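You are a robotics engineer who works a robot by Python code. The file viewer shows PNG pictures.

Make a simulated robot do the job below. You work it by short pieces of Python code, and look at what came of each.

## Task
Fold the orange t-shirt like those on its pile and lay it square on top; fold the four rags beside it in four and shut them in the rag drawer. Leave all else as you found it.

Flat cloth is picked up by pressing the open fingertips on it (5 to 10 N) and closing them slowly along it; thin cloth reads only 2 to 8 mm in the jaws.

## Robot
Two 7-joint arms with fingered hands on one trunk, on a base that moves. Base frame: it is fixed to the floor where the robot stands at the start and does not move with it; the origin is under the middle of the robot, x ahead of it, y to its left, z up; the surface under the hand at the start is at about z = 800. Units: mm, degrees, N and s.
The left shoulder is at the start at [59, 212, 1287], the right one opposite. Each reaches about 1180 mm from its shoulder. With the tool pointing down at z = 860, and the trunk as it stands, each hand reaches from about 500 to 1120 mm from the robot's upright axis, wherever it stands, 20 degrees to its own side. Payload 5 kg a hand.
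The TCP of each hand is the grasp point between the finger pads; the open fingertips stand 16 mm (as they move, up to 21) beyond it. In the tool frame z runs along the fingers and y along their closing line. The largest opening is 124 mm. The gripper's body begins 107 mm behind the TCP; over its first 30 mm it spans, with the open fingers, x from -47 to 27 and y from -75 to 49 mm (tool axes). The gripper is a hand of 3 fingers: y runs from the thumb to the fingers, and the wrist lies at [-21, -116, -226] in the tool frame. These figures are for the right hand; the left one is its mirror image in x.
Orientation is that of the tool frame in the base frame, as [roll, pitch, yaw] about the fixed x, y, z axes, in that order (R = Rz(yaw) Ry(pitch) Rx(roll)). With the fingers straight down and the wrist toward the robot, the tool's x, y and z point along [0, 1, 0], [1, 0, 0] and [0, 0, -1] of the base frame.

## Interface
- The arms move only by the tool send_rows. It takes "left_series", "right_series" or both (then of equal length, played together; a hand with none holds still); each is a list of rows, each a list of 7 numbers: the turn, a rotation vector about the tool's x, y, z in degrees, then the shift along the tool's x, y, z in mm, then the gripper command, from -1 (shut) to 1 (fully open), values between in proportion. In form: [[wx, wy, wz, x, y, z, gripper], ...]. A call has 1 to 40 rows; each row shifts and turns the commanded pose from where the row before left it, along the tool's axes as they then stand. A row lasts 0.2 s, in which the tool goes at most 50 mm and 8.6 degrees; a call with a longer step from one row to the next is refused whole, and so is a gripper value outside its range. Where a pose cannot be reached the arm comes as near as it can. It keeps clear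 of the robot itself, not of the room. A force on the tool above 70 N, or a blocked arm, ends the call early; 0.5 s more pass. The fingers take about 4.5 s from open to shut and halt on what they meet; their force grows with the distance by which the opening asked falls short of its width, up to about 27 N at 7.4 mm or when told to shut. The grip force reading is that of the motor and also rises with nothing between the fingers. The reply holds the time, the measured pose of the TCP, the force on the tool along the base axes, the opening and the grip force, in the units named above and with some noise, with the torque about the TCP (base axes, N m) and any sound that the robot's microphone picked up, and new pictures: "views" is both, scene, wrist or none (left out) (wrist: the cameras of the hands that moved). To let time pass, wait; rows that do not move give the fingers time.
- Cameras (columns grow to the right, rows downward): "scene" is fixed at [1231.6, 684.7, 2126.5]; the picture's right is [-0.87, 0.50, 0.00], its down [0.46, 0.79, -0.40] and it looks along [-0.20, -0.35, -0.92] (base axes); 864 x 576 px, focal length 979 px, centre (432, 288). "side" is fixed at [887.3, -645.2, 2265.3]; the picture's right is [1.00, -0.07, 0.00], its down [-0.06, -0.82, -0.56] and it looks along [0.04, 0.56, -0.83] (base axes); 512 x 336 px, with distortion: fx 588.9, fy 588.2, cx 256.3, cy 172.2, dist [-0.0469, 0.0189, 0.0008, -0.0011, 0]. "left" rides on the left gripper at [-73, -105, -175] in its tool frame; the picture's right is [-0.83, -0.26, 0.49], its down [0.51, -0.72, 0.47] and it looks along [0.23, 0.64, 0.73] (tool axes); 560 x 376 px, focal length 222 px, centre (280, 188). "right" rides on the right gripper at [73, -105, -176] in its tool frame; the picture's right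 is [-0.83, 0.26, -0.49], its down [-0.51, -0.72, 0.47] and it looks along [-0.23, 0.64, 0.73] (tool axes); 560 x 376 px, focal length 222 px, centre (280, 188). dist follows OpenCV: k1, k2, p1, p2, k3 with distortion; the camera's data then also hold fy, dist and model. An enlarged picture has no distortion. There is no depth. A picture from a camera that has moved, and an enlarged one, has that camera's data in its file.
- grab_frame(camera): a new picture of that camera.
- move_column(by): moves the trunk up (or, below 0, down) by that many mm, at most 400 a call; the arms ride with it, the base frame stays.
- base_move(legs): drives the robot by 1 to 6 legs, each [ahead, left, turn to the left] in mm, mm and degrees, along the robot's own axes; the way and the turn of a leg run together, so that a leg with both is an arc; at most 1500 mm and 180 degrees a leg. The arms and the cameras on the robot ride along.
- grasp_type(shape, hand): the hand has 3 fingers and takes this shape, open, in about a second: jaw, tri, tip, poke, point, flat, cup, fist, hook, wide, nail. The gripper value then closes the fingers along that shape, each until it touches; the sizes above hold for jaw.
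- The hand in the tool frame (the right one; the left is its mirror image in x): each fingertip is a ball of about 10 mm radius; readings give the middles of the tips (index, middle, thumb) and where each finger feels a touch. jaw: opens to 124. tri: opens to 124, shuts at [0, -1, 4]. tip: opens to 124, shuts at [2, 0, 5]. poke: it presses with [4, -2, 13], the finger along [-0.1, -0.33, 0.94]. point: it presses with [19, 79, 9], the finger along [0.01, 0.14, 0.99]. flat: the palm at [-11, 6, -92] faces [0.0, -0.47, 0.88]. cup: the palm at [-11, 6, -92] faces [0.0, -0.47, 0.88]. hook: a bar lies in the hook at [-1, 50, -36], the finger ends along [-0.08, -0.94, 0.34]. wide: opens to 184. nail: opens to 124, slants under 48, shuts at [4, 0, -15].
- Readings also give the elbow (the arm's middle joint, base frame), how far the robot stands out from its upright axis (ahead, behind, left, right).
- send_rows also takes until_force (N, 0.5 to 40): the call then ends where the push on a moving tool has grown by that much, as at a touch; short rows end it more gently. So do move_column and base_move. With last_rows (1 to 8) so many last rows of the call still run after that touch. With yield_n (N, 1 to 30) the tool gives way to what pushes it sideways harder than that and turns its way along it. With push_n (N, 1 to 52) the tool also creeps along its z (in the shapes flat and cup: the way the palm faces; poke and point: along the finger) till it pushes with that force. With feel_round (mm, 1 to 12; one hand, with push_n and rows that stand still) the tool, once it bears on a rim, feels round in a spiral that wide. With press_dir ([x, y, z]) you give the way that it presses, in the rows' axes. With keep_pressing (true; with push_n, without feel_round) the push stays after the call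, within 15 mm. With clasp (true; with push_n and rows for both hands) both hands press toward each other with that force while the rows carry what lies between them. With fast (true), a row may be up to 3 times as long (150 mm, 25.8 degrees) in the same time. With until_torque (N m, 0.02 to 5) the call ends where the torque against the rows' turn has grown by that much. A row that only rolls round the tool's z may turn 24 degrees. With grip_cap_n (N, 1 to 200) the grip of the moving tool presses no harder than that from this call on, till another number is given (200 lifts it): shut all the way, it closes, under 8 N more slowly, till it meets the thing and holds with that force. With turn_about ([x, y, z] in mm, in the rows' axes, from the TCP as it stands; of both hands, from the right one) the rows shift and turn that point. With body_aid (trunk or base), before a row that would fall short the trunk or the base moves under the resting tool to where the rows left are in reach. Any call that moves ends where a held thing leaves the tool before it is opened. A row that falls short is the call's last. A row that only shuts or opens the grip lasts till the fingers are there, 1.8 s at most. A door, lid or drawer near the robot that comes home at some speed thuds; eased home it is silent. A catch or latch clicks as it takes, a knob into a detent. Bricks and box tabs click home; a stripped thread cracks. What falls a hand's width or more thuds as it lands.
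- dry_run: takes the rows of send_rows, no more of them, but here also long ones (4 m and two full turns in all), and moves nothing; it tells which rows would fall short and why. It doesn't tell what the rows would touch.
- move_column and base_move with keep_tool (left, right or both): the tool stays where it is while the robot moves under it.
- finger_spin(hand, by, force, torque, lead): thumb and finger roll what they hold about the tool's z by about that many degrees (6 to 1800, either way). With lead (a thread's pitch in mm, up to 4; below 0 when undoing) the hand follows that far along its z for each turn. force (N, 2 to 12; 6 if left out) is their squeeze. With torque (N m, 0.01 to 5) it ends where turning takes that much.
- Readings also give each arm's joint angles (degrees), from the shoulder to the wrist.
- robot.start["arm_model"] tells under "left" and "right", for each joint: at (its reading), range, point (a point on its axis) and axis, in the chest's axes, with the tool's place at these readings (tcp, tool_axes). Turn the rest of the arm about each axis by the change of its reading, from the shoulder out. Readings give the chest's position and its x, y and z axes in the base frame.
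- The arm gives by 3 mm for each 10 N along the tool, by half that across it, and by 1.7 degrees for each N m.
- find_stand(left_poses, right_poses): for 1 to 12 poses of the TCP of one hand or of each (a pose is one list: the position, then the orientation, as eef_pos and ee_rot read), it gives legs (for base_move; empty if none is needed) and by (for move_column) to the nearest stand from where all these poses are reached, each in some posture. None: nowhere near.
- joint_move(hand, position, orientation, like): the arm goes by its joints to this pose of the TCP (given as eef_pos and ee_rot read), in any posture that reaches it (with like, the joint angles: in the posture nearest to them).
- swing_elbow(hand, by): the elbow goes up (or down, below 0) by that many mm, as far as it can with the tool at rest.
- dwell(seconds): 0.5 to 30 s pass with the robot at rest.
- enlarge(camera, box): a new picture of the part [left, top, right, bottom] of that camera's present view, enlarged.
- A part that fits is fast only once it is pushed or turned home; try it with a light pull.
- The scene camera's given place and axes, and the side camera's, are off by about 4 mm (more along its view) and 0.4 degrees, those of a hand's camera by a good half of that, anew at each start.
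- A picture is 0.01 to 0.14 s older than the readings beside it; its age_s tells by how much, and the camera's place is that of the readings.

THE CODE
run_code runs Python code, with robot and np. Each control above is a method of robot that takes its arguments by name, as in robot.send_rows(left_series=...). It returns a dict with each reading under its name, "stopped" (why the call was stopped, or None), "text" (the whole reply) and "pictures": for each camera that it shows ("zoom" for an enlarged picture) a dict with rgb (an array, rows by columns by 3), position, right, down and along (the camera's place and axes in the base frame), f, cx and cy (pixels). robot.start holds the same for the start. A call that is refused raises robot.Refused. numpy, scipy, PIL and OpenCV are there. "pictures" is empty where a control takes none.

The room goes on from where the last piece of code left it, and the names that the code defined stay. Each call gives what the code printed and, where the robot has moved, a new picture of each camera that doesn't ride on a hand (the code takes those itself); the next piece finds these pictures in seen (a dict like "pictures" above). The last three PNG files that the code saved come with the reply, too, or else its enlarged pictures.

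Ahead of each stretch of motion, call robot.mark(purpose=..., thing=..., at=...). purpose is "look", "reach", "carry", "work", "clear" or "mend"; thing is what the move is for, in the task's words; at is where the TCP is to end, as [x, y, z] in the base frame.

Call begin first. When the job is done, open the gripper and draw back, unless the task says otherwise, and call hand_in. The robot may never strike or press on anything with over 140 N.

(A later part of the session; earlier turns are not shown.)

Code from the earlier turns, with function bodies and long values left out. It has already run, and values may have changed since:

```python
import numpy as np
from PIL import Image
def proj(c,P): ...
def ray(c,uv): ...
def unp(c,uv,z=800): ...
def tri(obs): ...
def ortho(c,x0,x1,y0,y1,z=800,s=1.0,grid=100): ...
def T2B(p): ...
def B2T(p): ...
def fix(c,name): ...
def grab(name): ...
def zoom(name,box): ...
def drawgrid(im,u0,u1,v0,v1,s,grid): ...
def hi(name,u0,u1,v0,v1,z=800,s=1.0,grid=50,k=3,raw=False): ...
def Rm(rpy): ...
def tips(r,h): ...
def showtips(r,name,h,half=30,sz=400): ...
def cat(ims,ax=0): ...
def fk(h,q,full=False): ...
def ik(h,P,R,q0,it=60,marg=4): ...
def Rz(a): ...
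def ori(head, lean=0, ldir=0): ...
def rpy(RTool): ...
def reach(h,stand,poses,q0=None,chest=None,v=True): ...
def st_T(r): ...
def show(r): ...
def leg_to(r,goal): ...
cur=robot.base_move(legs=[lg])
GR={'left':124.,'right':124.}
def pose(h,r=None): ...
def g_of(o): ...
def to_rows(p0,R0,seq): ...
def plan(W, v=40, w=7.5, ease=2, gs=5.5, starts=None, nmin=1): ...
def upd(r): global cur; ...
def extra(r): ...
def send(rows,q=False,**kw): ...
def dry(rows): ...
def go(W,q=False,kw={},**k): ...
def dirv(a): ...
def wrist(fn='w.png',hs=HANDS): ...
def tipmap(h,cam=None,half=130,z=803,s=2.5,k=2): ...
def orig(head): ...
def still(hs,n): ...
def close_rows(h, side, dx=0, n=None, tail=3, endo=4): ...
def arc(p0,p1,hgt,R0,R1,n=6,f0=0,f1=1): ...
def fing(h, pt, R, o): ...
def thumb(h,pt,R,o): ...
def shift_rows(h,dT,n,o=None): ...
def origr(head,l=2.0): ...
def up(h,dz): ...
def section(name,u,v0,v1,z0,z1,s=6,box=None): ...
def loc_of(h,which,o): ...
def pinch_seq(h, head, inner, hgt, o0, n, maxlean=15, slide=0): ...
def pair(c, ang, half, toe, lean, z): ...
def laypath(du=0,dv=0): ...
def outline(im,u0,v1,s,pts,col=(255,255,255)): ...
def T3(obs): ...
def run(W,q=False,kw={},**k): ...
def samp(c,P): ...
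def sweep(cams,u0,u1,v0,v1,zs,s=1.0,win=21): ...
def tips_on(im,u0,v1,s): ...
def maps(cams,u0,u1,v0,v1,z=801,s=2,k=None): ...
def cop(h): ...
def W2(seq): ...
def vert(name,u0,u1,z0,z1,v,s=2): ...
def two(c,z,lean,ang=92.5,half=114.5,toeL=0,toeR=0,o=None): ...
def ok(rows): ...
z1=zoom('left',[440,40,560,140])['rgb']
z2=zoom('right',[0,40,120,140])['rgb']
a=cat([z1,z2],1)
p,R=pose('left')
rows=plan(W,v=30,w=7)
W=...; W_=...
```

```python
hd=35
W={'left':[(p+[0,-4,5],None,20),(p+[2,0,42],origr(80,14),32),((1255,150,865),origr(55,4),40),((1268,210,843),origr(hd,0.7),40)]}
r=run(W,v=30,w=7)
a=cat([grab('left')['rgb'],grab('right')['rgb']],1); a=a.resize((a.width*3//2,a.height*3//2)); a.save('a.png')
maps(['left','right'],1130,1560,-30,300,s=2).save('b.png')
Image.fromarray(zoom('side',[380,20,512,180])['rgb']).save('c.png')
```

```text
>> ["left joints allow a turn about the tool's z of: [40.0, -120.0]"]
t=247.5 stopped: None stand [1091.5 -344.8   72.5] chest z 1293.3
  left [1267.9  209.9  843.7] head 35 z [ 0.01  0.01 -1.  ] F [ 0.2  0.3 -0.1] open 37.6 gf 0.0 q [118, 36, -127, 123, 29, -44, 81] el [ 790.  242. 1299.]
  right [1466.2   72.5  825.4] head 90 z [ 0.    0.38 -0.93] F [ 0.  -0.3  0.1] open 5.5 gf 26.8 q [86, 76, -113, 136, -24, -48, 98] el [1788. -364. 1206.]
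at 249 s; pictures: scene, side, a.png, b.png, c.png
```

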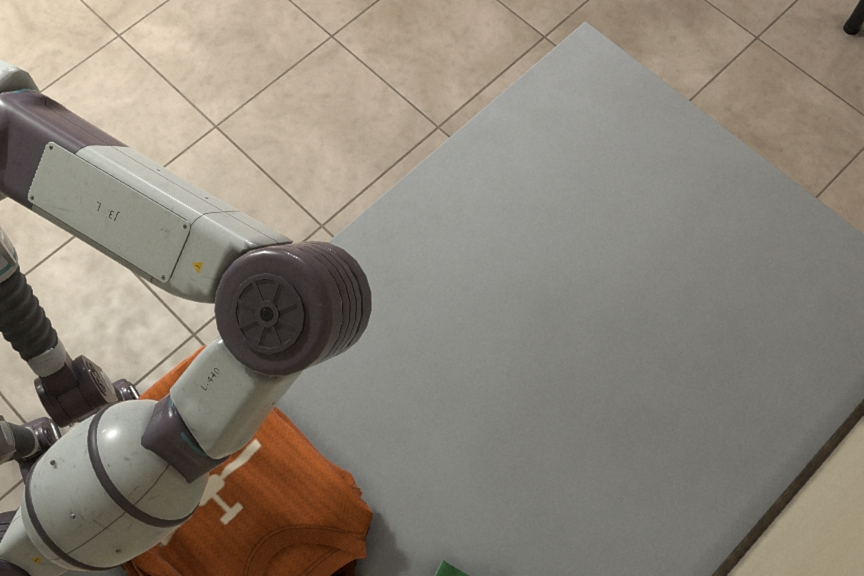

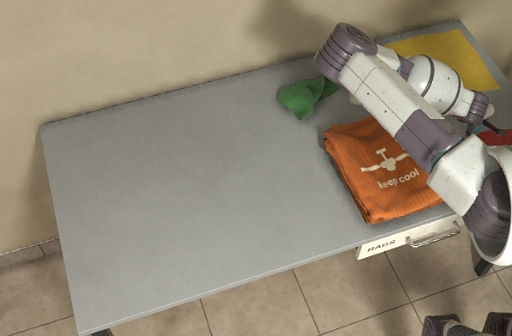

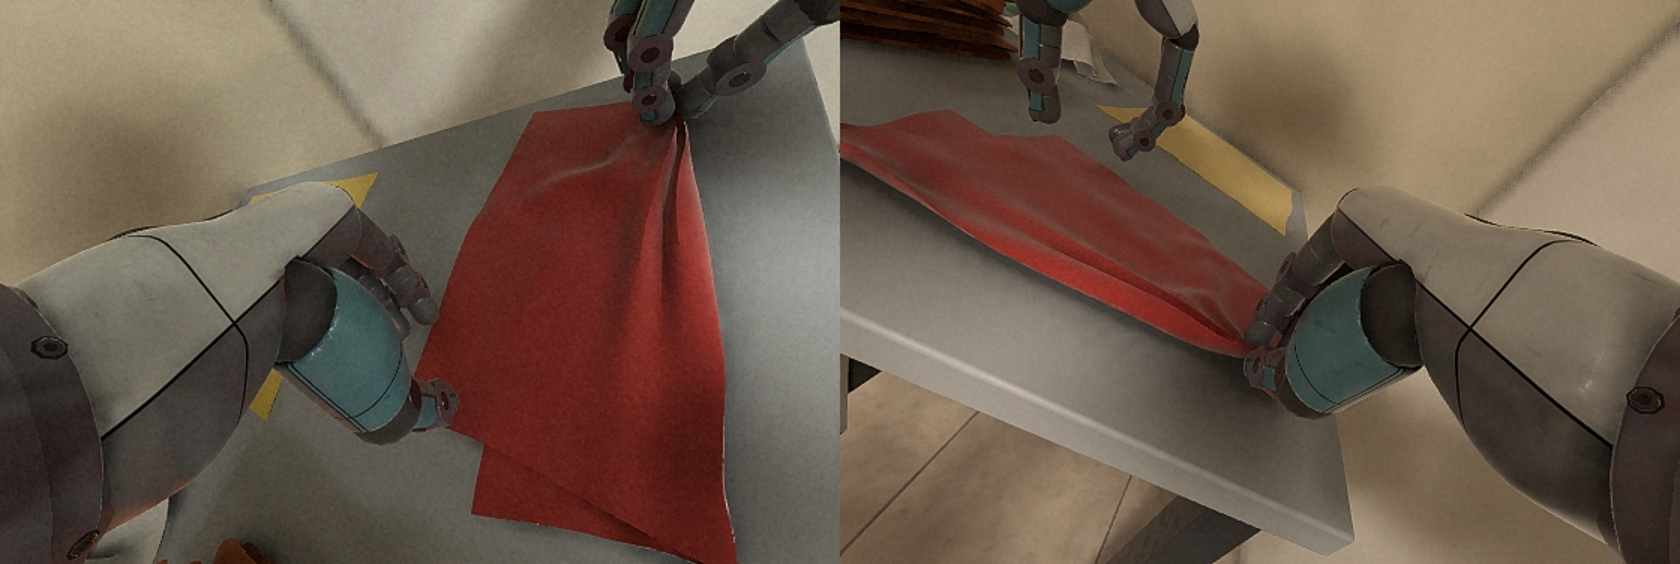

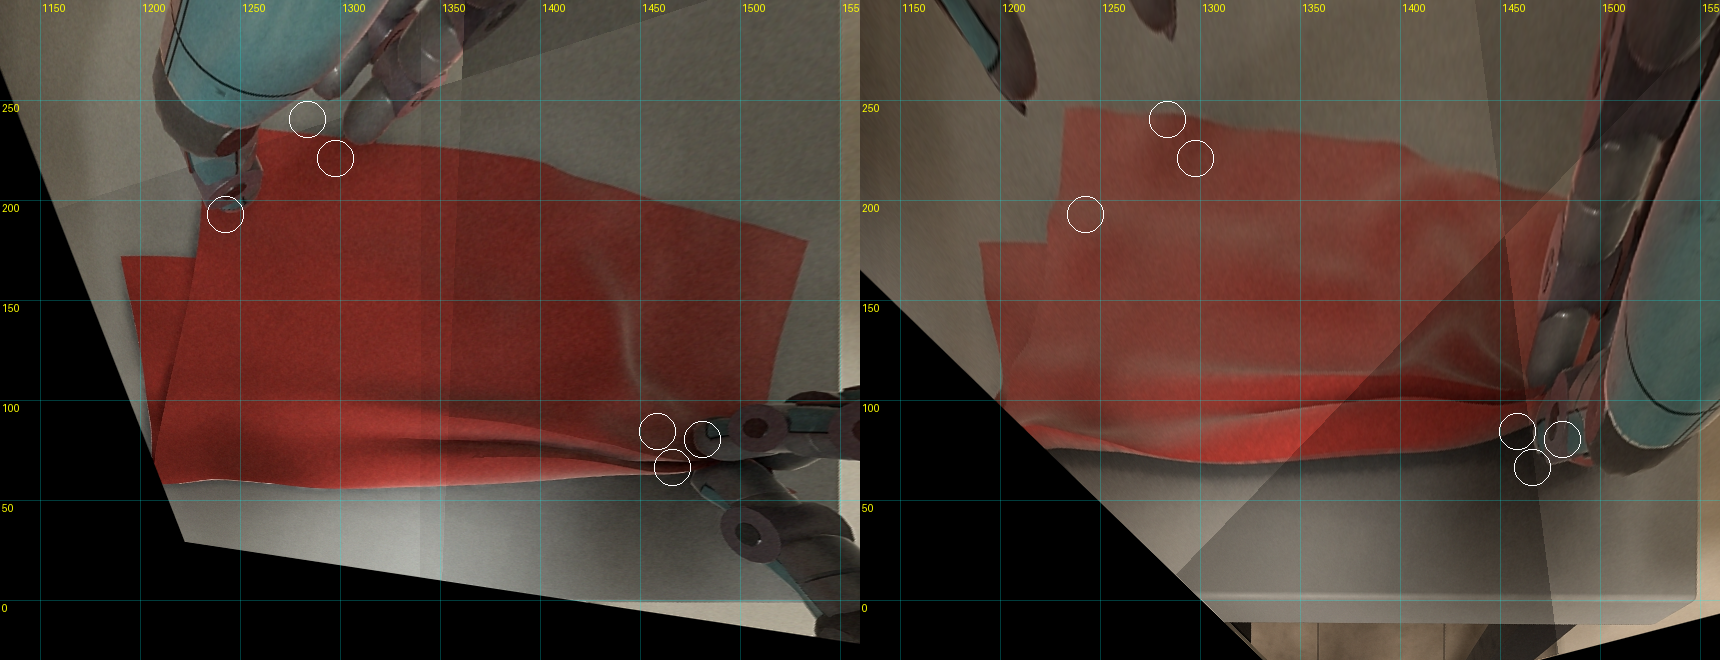

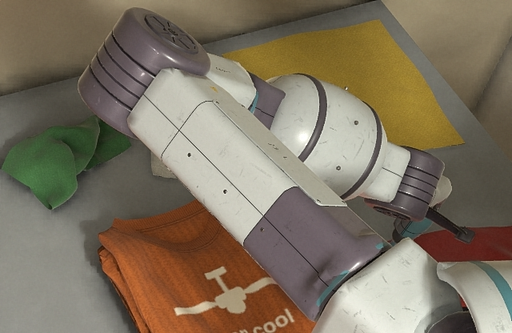

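```python
robot.mark(purpose='mend',thing='red rag',at=list(T2B(np.array([1274,201,818.])).round()))
r=run({'left':[((1274,202,830),origr(22,0.7),40),((1274,201,820),origr(20,0.7),40)]},v=10,w=6,ease=1,q=True)
r=send(still(['left'],4),push_n=7); print(cop('left'))
tipmap('left',half=100).save('a.png')
```

```text
>> ["left joints allow a turn about the tool's z of: [20.0, -130.0]"]
  >> ['left_mean force: [-0.35, 0.72, 5.78]', 'left_touch: [-, -, [-4.7, -34.8, 15.8]]', 'right_mean force: [0.37, -0.2, 0.02]', "left joints allow a turn about the tool's z of: [20.0, -130.0]"]
t=251.2 stopped: None stand [1091.5 -344.8   72.5] chest z 1293.0
  left [1274.5  200.4  820.1] head 20 z [ 0.01  0.01 -1.  ] F [-0.5  0.8  7.7] open 40.5 gf 0.1 q [117, 35, -128, 119, 31, -32, 67] el [ 794.  243. 1291.]
  right [1465.8   72.1  825.4] head 90 z [ 0.    0.38 -0.93] F [ 0.3 -0.4  0.1] open 5.5 gf 27.0 q [86, 76, -113, 136, -24, -48, 98] el [1788. -364. 1206.]
-2.6
at 251 s; pictures: scene, side, a.png
```

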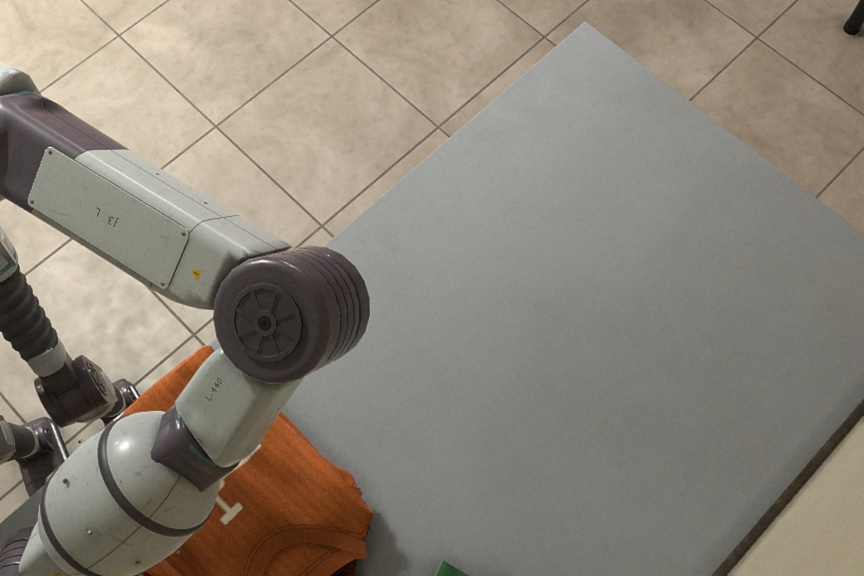

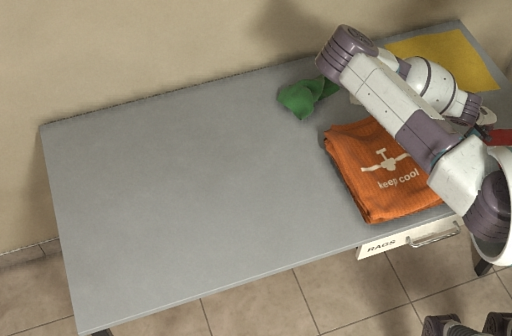

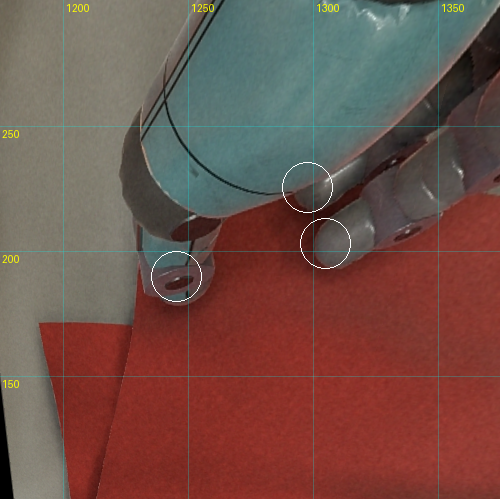

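```python
r=send({'left':close_rows('left',1)},push_n=7); GR['left']=0
a=cat([grab('left')['rgb'],grab('right')['rgb']],1); a=a.resize((a.width*3//2,a.height*3//2)); a.save('a.png')
maps(['left','right'],1130,1560,-30,300,s=2).save('b.png')
print(cur['left_fingertips'])
```

```text
>> ['left_mean force: [-0.96, 0.06, 8.23]', 'right_mean force: [0.32, -0.4, 0.1]', "left joints allow a turn about the tool's z of: [30.0, -130.0]"]
t=257.5 stopped: None stand [1091.5 -344.8   72.5] chest z 1293.0
  left [1291.4  207.2  818.5] head 20 z [ 0.02  0.01 -1.  ] F [-1.3  1.5  9.6] open 2.4 gf 27.2 q [116, 33, -128, 117, 32, -32, 67] el [ 809.  247. 1288.]
  right [1465.6   72.3  825.7] head 90 z [ 0.    0.38 -0.93] F [ 0.1 -0.3  0.2] open 5.3 gf 27.3 q [86, 76, -113, 136, -24, -48, 98] el [1788. -364. 1206.]
[[-9.9, 7.0, 3.8], [15.9, 3.4, 1.5], [-0.2, -2.2, 0.1]]
at 258 s; pictures: scene, side, a.png, b.png
```

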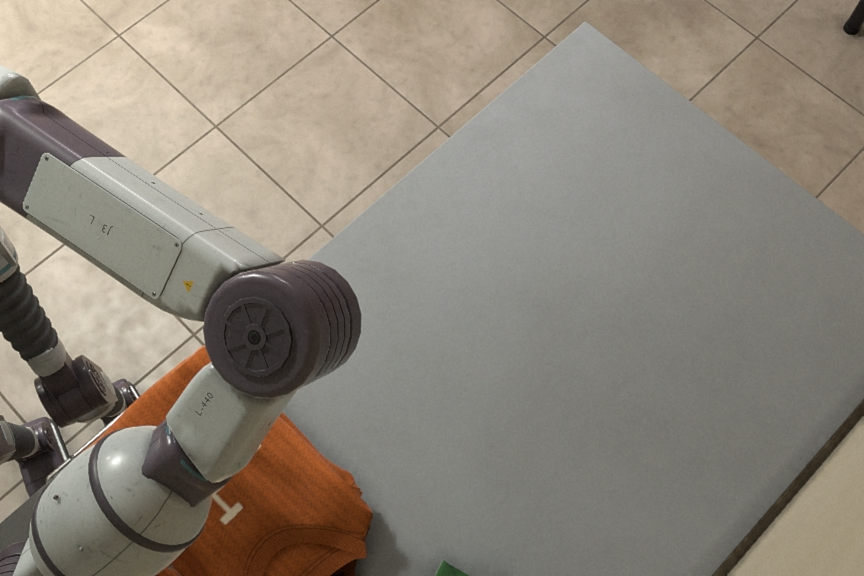

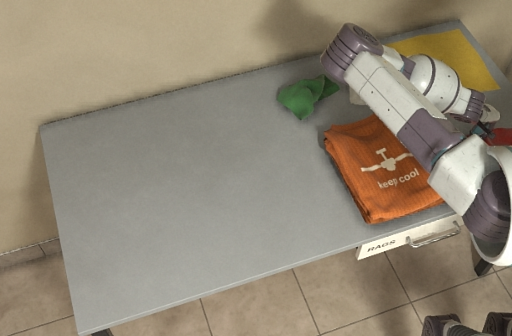

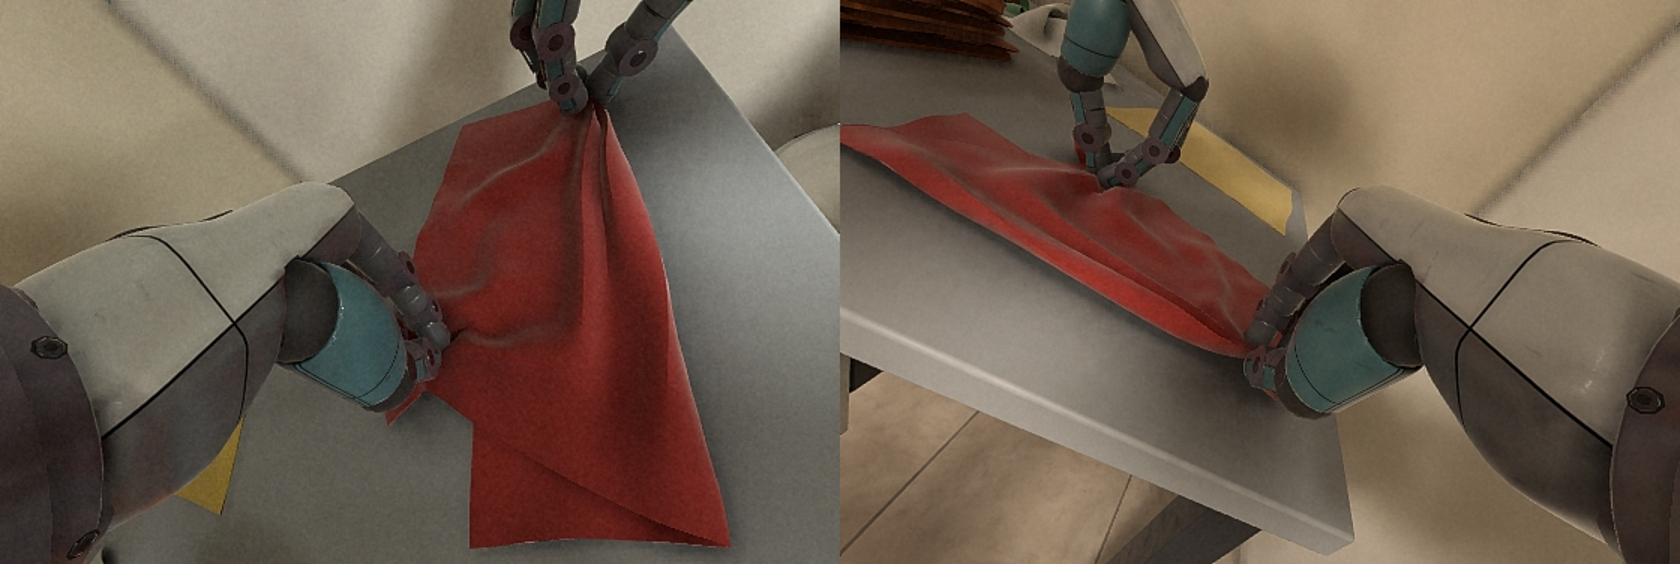

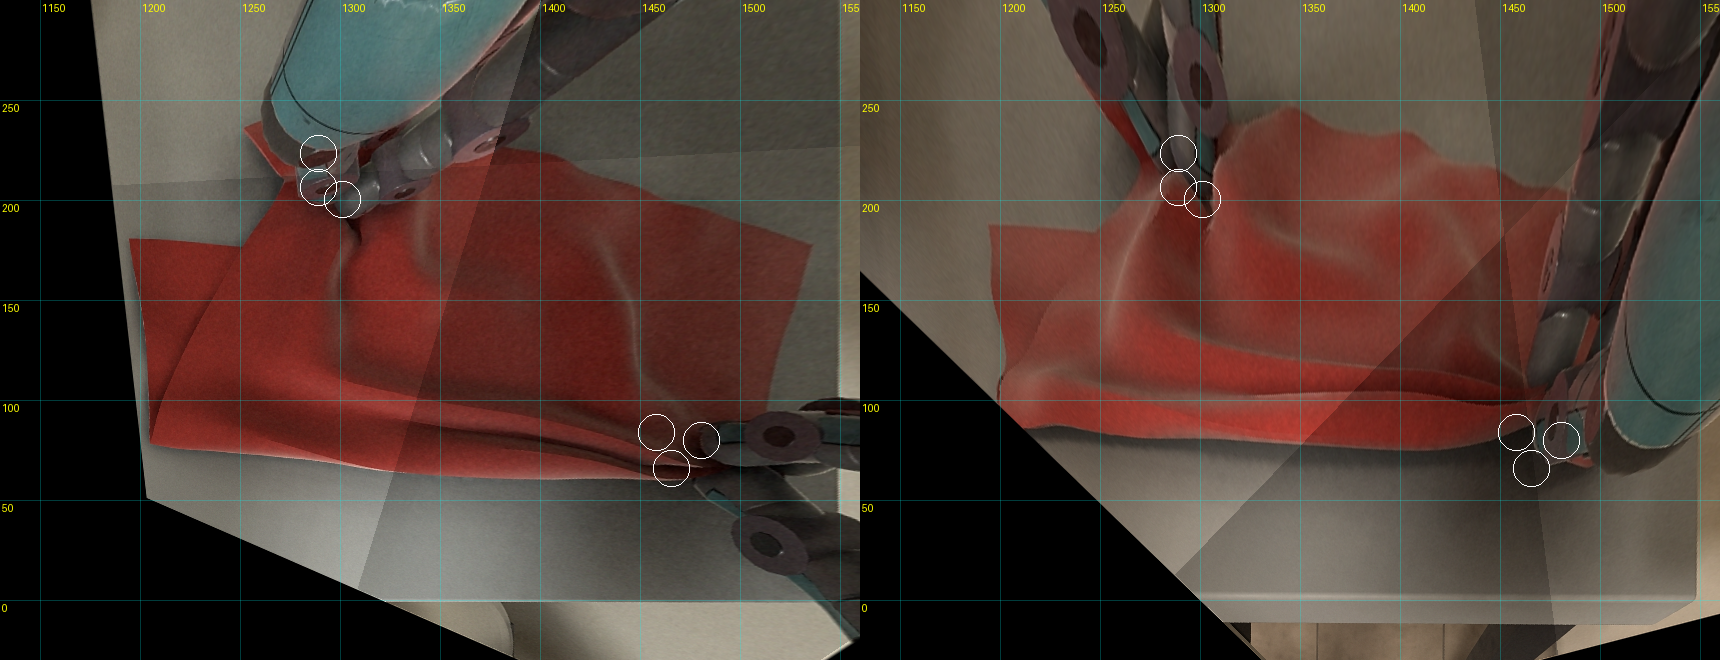

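```python
robot.mark(purpose='mend',thing='red rag',at=list(T2B(np.array([1278,28,897.])).round()))
W={'left':[((1291,200,840),None,None),((1288,165,885),ori(24,4,90),None),((1283,105,920),ori(28,10,90),None),((1280,52,922),ori(30,14,90),None),((1278,26,895),ori(30,14,90),None)]}
r=run(W,v=18)
a=cat([grab('left')['rgb'],grab('right')['rgb']],1); a=a.resize((a.width*3//2,a.height*3//2)); a.save('a.png')
maps(['left','right'],1130,1560,-30,300,s=2).save('b.png')
Image.fromarray(zoom('side',[380,60,512,220])['rgb']).save('c.png')
```

```text
>> ["left joints allow a turn about the tool's z of: [20.0, -120.0]", 'stopped in row 6 (left hand): the held thing left the tool; the commanded pose is now the measured one']
t=259.1 stopped: stopped in row 6 (left hand): the held thing left the tool; the commanded pose is now the measured one stand [1091.5 -344.9   72.5] chest z 1293.2
  left [1288.3  171.   873.8] head 23 z [-0.   -0.06 -1.  ] F [ 0.4 -0.1 -0.1] open 0.0 gf 21.8 q [122, 34, -127, 124, 41, -36, 69] el [ 806.  244. 1332.]
  right [1465.9   72.1  825.3] head 90 z [ 0.    0.38 -0.93] F [-0.1 -0.4  0.1] open 5.3 gf 27.4 q [86, 76, -113, 136, -24, -48, 98] el [1788. -364. 1206.]
at 259 s; pictures: scene, side, a.png, b.png, c.png
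```

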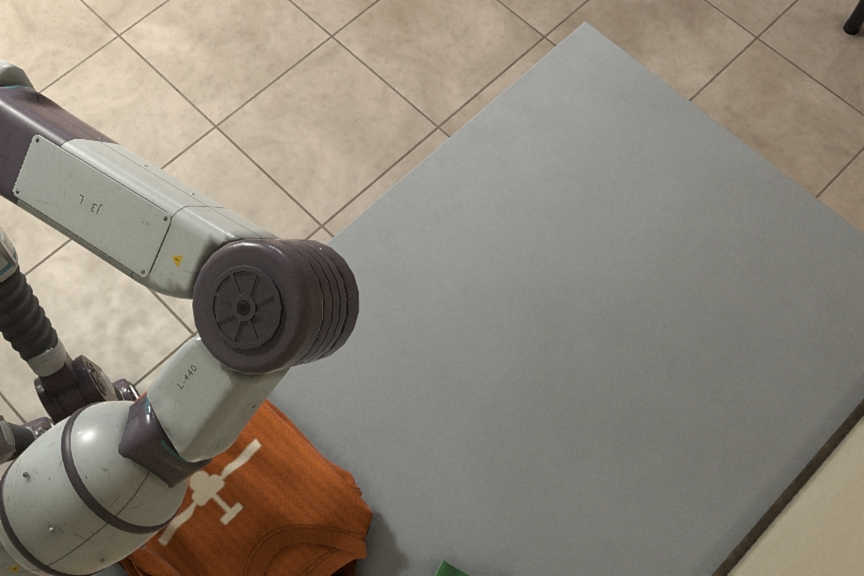

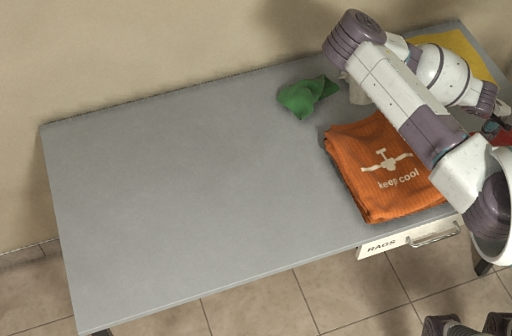

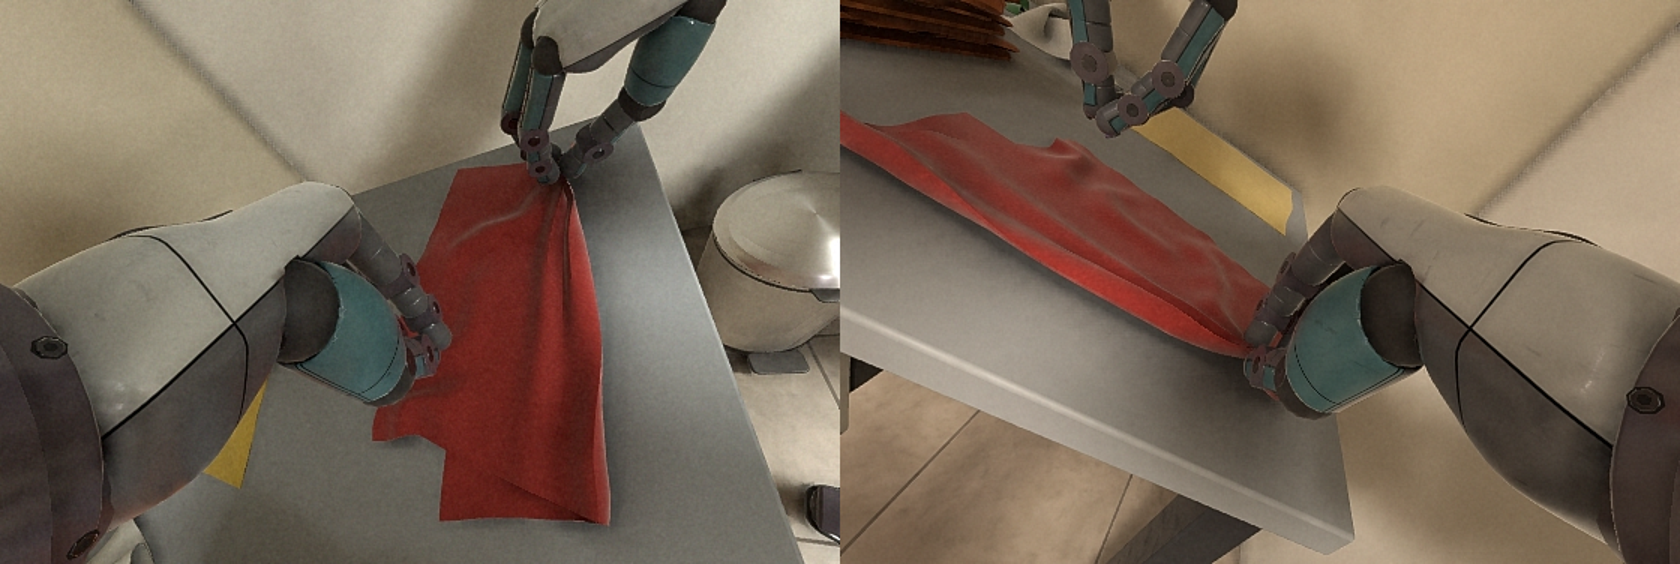

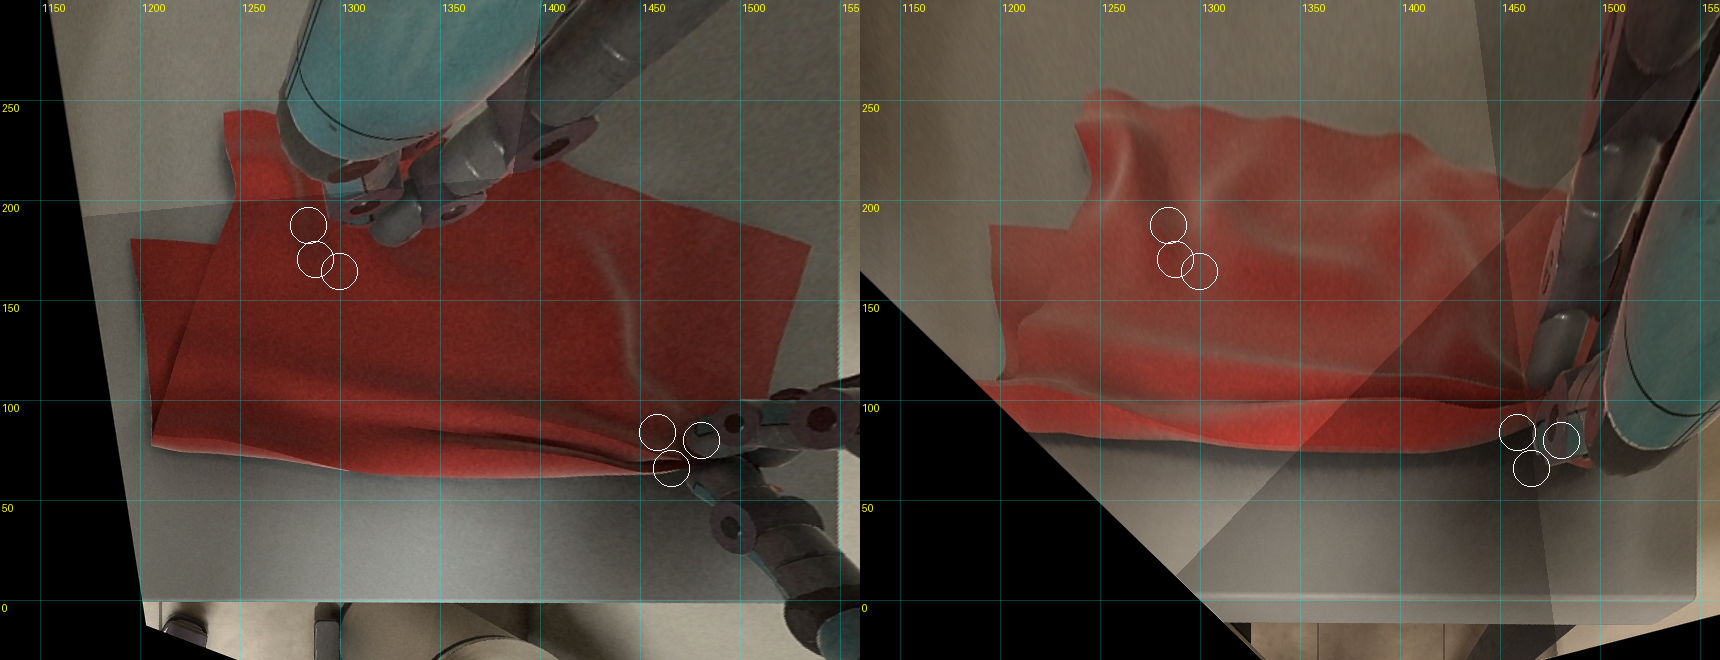

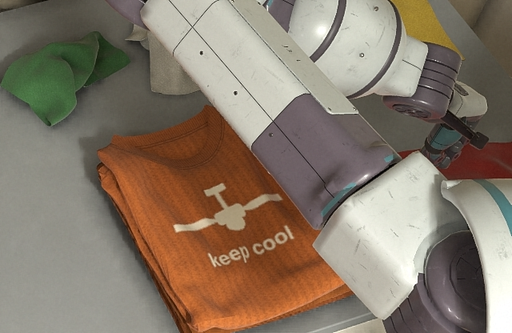

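```python
robot.mark(purpose='mend',thing='red rag',at=list(T2B(np.array([1296,211,818.])).round()))
r=run({'left':[((1293,200,850),origr(10,0.7),55),((1296,211,836),origr(2,0.7),62)]},v=15,w=6,ease=1,gs=7)
a=cat([grab('left')['rgb'],grab('right')['rgb']],1); a=a.resize((a.width*3//2,a.height*3//2)); a.save('a.png')
maps(['left','right'],1130,1560,-30,300,s=2).save('b.png')
```

```text
>> ["left joints allow a turn about the tool's z of: [0.0, -150.0]"]
t=261.7 stopped: None stand [1091.5 -344.8   72.5] chest z 1293.2
  left [1295.   211.5  836. ] head 2 z [ 0.01  0.   -1.  ] F [ 0.5  0.2 -0.1] open 52.1 gf 0.0 q [128, 26, -140, 113, 45, -11, 50] el [ 861.  248. 1371.]
  right [1465.8   72.5  825.5] head 90 z [ 0.    0.38 -0.93] F [ 0.1 -0.5  0.2] open 5.3 gf 27.2 q [86, 76, -113, 136, -24, -48, 98] el [1788. -364. 1206.]
at 262 s; pictures: scene, side, a.png, b.png
```

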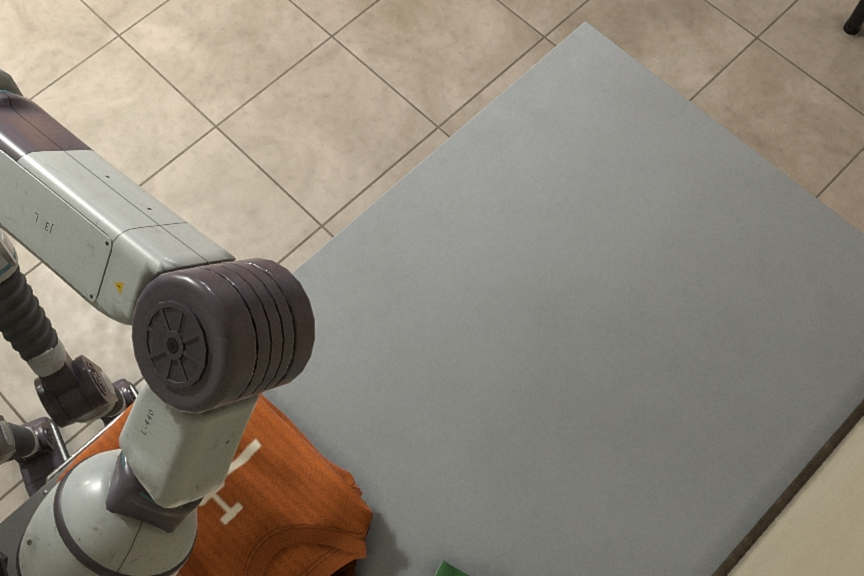

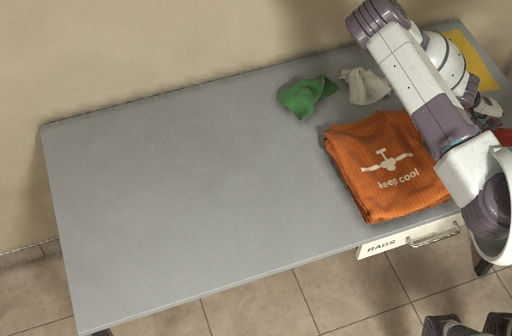

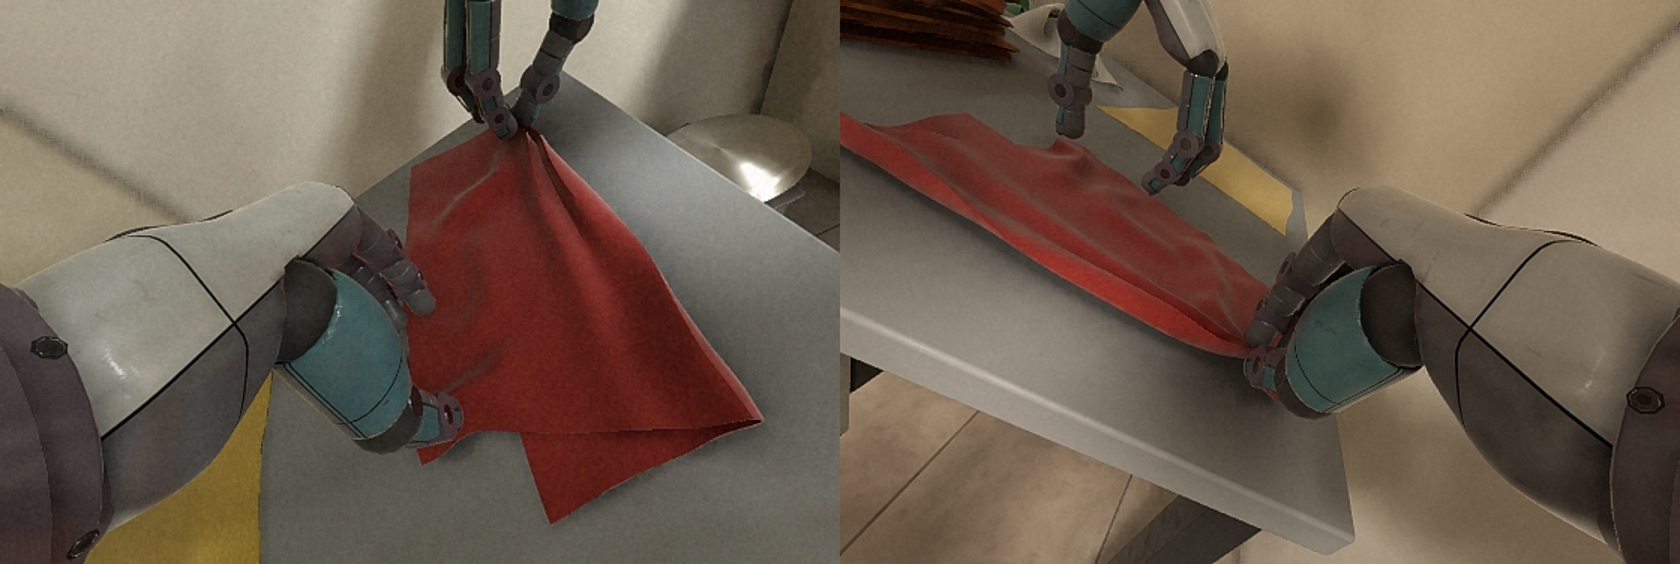

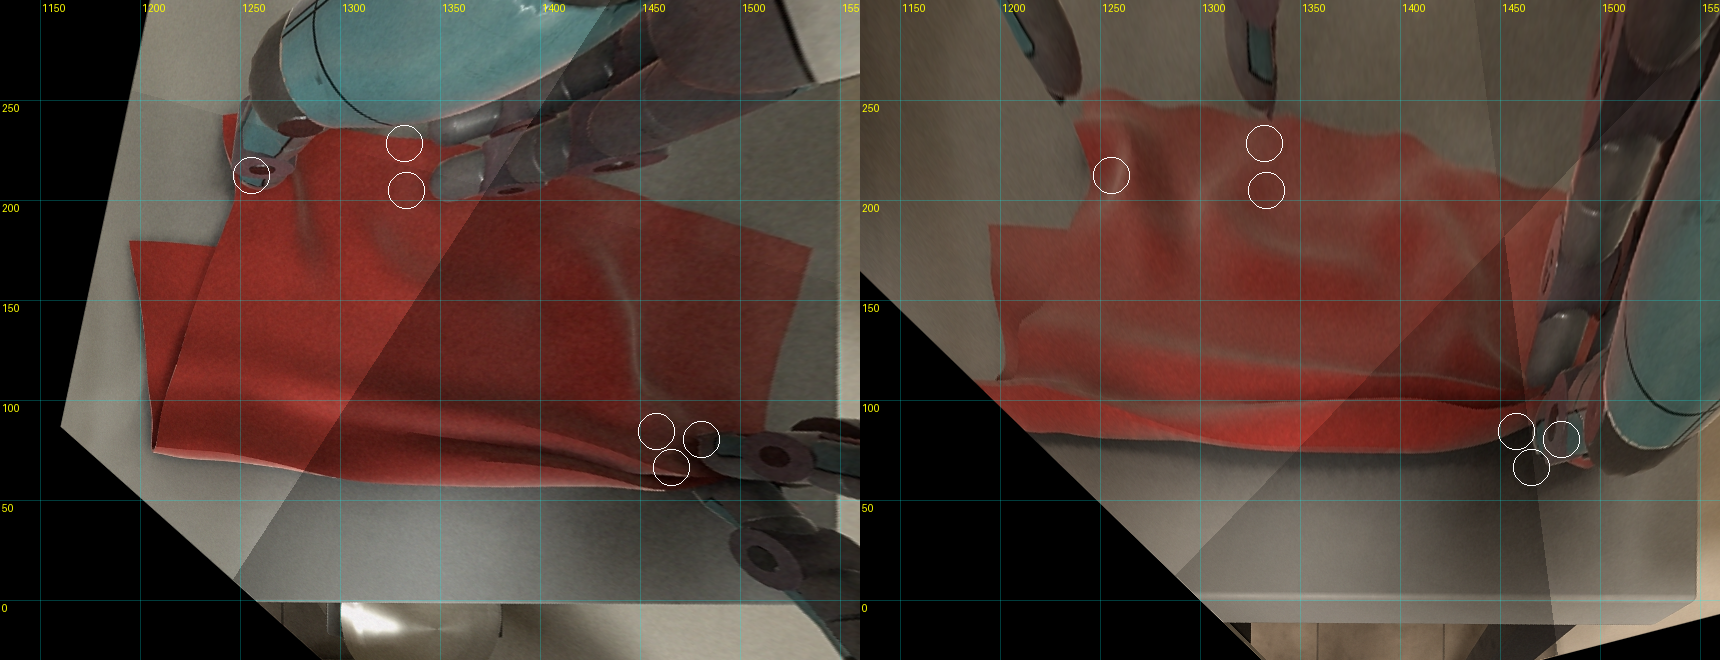

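```python
r=run({'left':[((1302,207,820),origr(3,0.7),62)]},v=6,w=6,ease=1,q=True)
r=send({'left':still(['left'],3)['left']+close_rows('left',1)},push_n=8); GR['left']=0
a=cat([grab('left')['rgb'],grab('right')['rgb']],1); a=a.resize((a.width*3//2,a.height*3//2)); a.save('a.png')
maps(['left','right'],1130,1560,-30,300,s=2).save('b.png')
print(cur['left_fingertips'])
```

```text
>> ["left joints allow a turn about the tool's z of: [10.0, -150.0]"]
  >> ['left_mean force: [-1.18, 0.12, 9.46]', 'right_mean force: [0.13, -0.46, 0.17]', "left joints allow a turn about the tool's z of: [10.0, -150.0]"]
t=268.5 stopped: None stand [1091.5 -344.8   72.5] chest z 1293.2
  left [1331.   207.7  819.7] head 3 z [ 0.02 -0.   -1.  ] F [-1.1 -0.5  9.2] open 5.9 gf 27.0 q [123, 23, -136, 110, 45, -14, 51] el [ 886.  254. 1343.]
  right [1465.7   72.   825.6] head 90 z [ 0.    0.38 -0.93] F [-0.  -0.4  0.2] open 5.3 gf 26.9 q [86, 76, -113, 136, -24, -48, 98] el [1788. -364. 1206.]
[[-8.4, 13.4, 5.2], [15.1, 9.0, 3.3], [-1.9, -4.2, 1.5]]
at 270 s; pictures: scene, side, a.png, b.png
```

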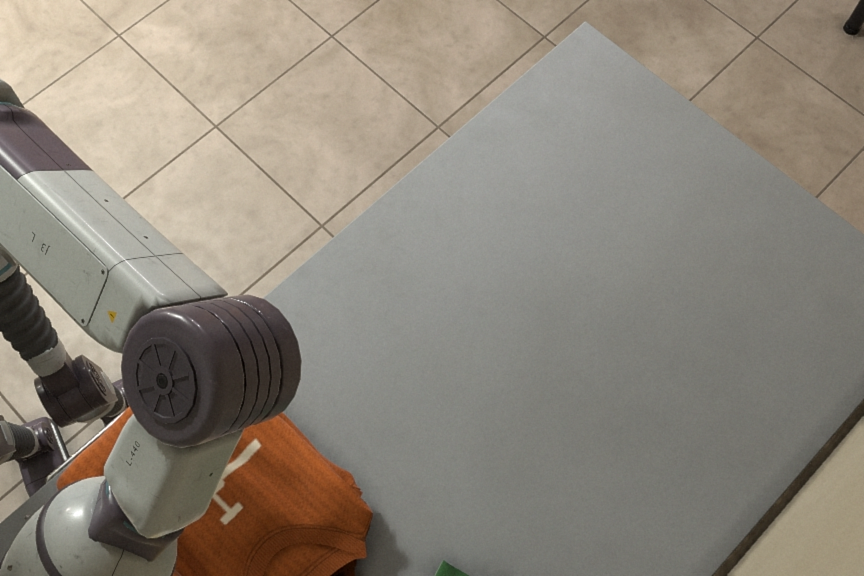

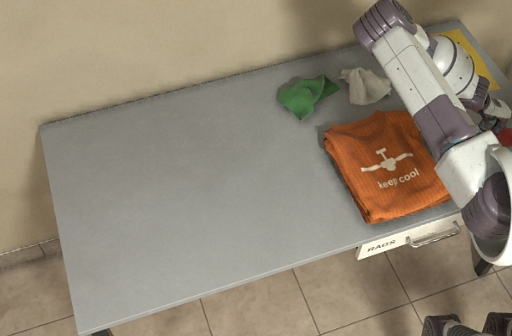

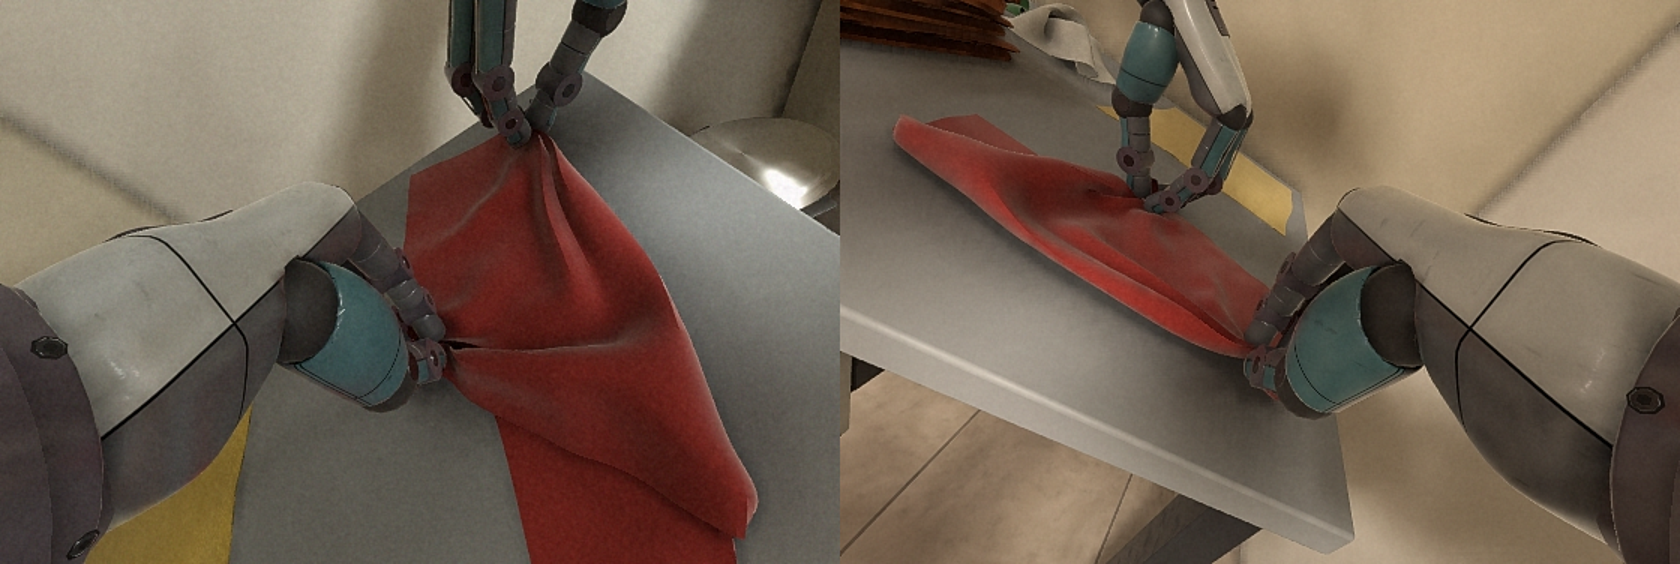

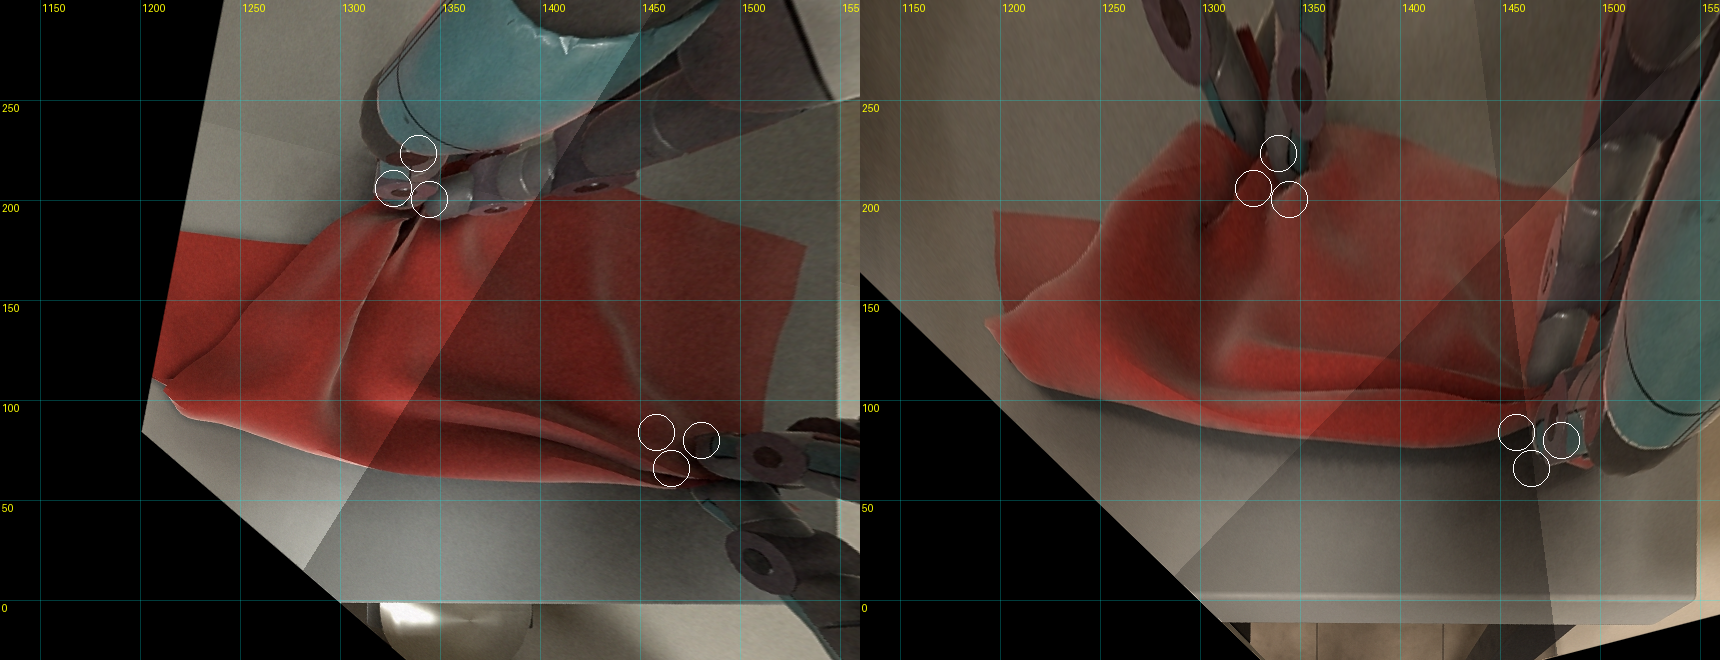

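```python
robot.mark(purpose='mend',thing='red rag',at=list(T2B(np.array([1300,26,876.])).round()))
W={'left':[((1329,198,842),None,None),((1320,150,888),ori(8,3,90),None),((1310,90,905),ori(14,8,90),None),((1304,48,897),ori(18,11,90),None),((1300,26,876),ori(20,12,90),None)]}
r=run(W,v=18)
a=cat([grab('left')['rgb'],grab('right')['rgb']],1); a=a.resize((a.width*3//2,a.height*3//2)); a.save('a.png')
maps(['left','right'],1130,1560,-30,300,s=2).save('b.png')
Image.fromarray(zoom('side',[380,60,512,220])['rgb']).save('c.png')
```

```text
>> ["left joints allow a turn about the tool's z of: [40.0, -110.0]"]
t=273.4 stopped: None stand [1091.6 -344.9   72.5] chest z 1293.3
  left [1300.3   26.2  872.2] head 19 z [-0.01 -0.21 -0.98] F [ 0.   0.5 -0.4] open 5.5 gf 27.2 q [116, 30, -123, 133, 38, -42, 78] el [ 840.  252. 1292.]
  right [1466.1   72.7  825.5] head 90 z [ 0.    0.38 -0.93] F [-0.  -0.5  0.1] open 5.3 gf 27.1 q [86, 76, -113, 136, -24, -48, 98] el [1788. -364. 1206.]
at 275 s; pictures: scene, side, a.png, b.png, c.png
```

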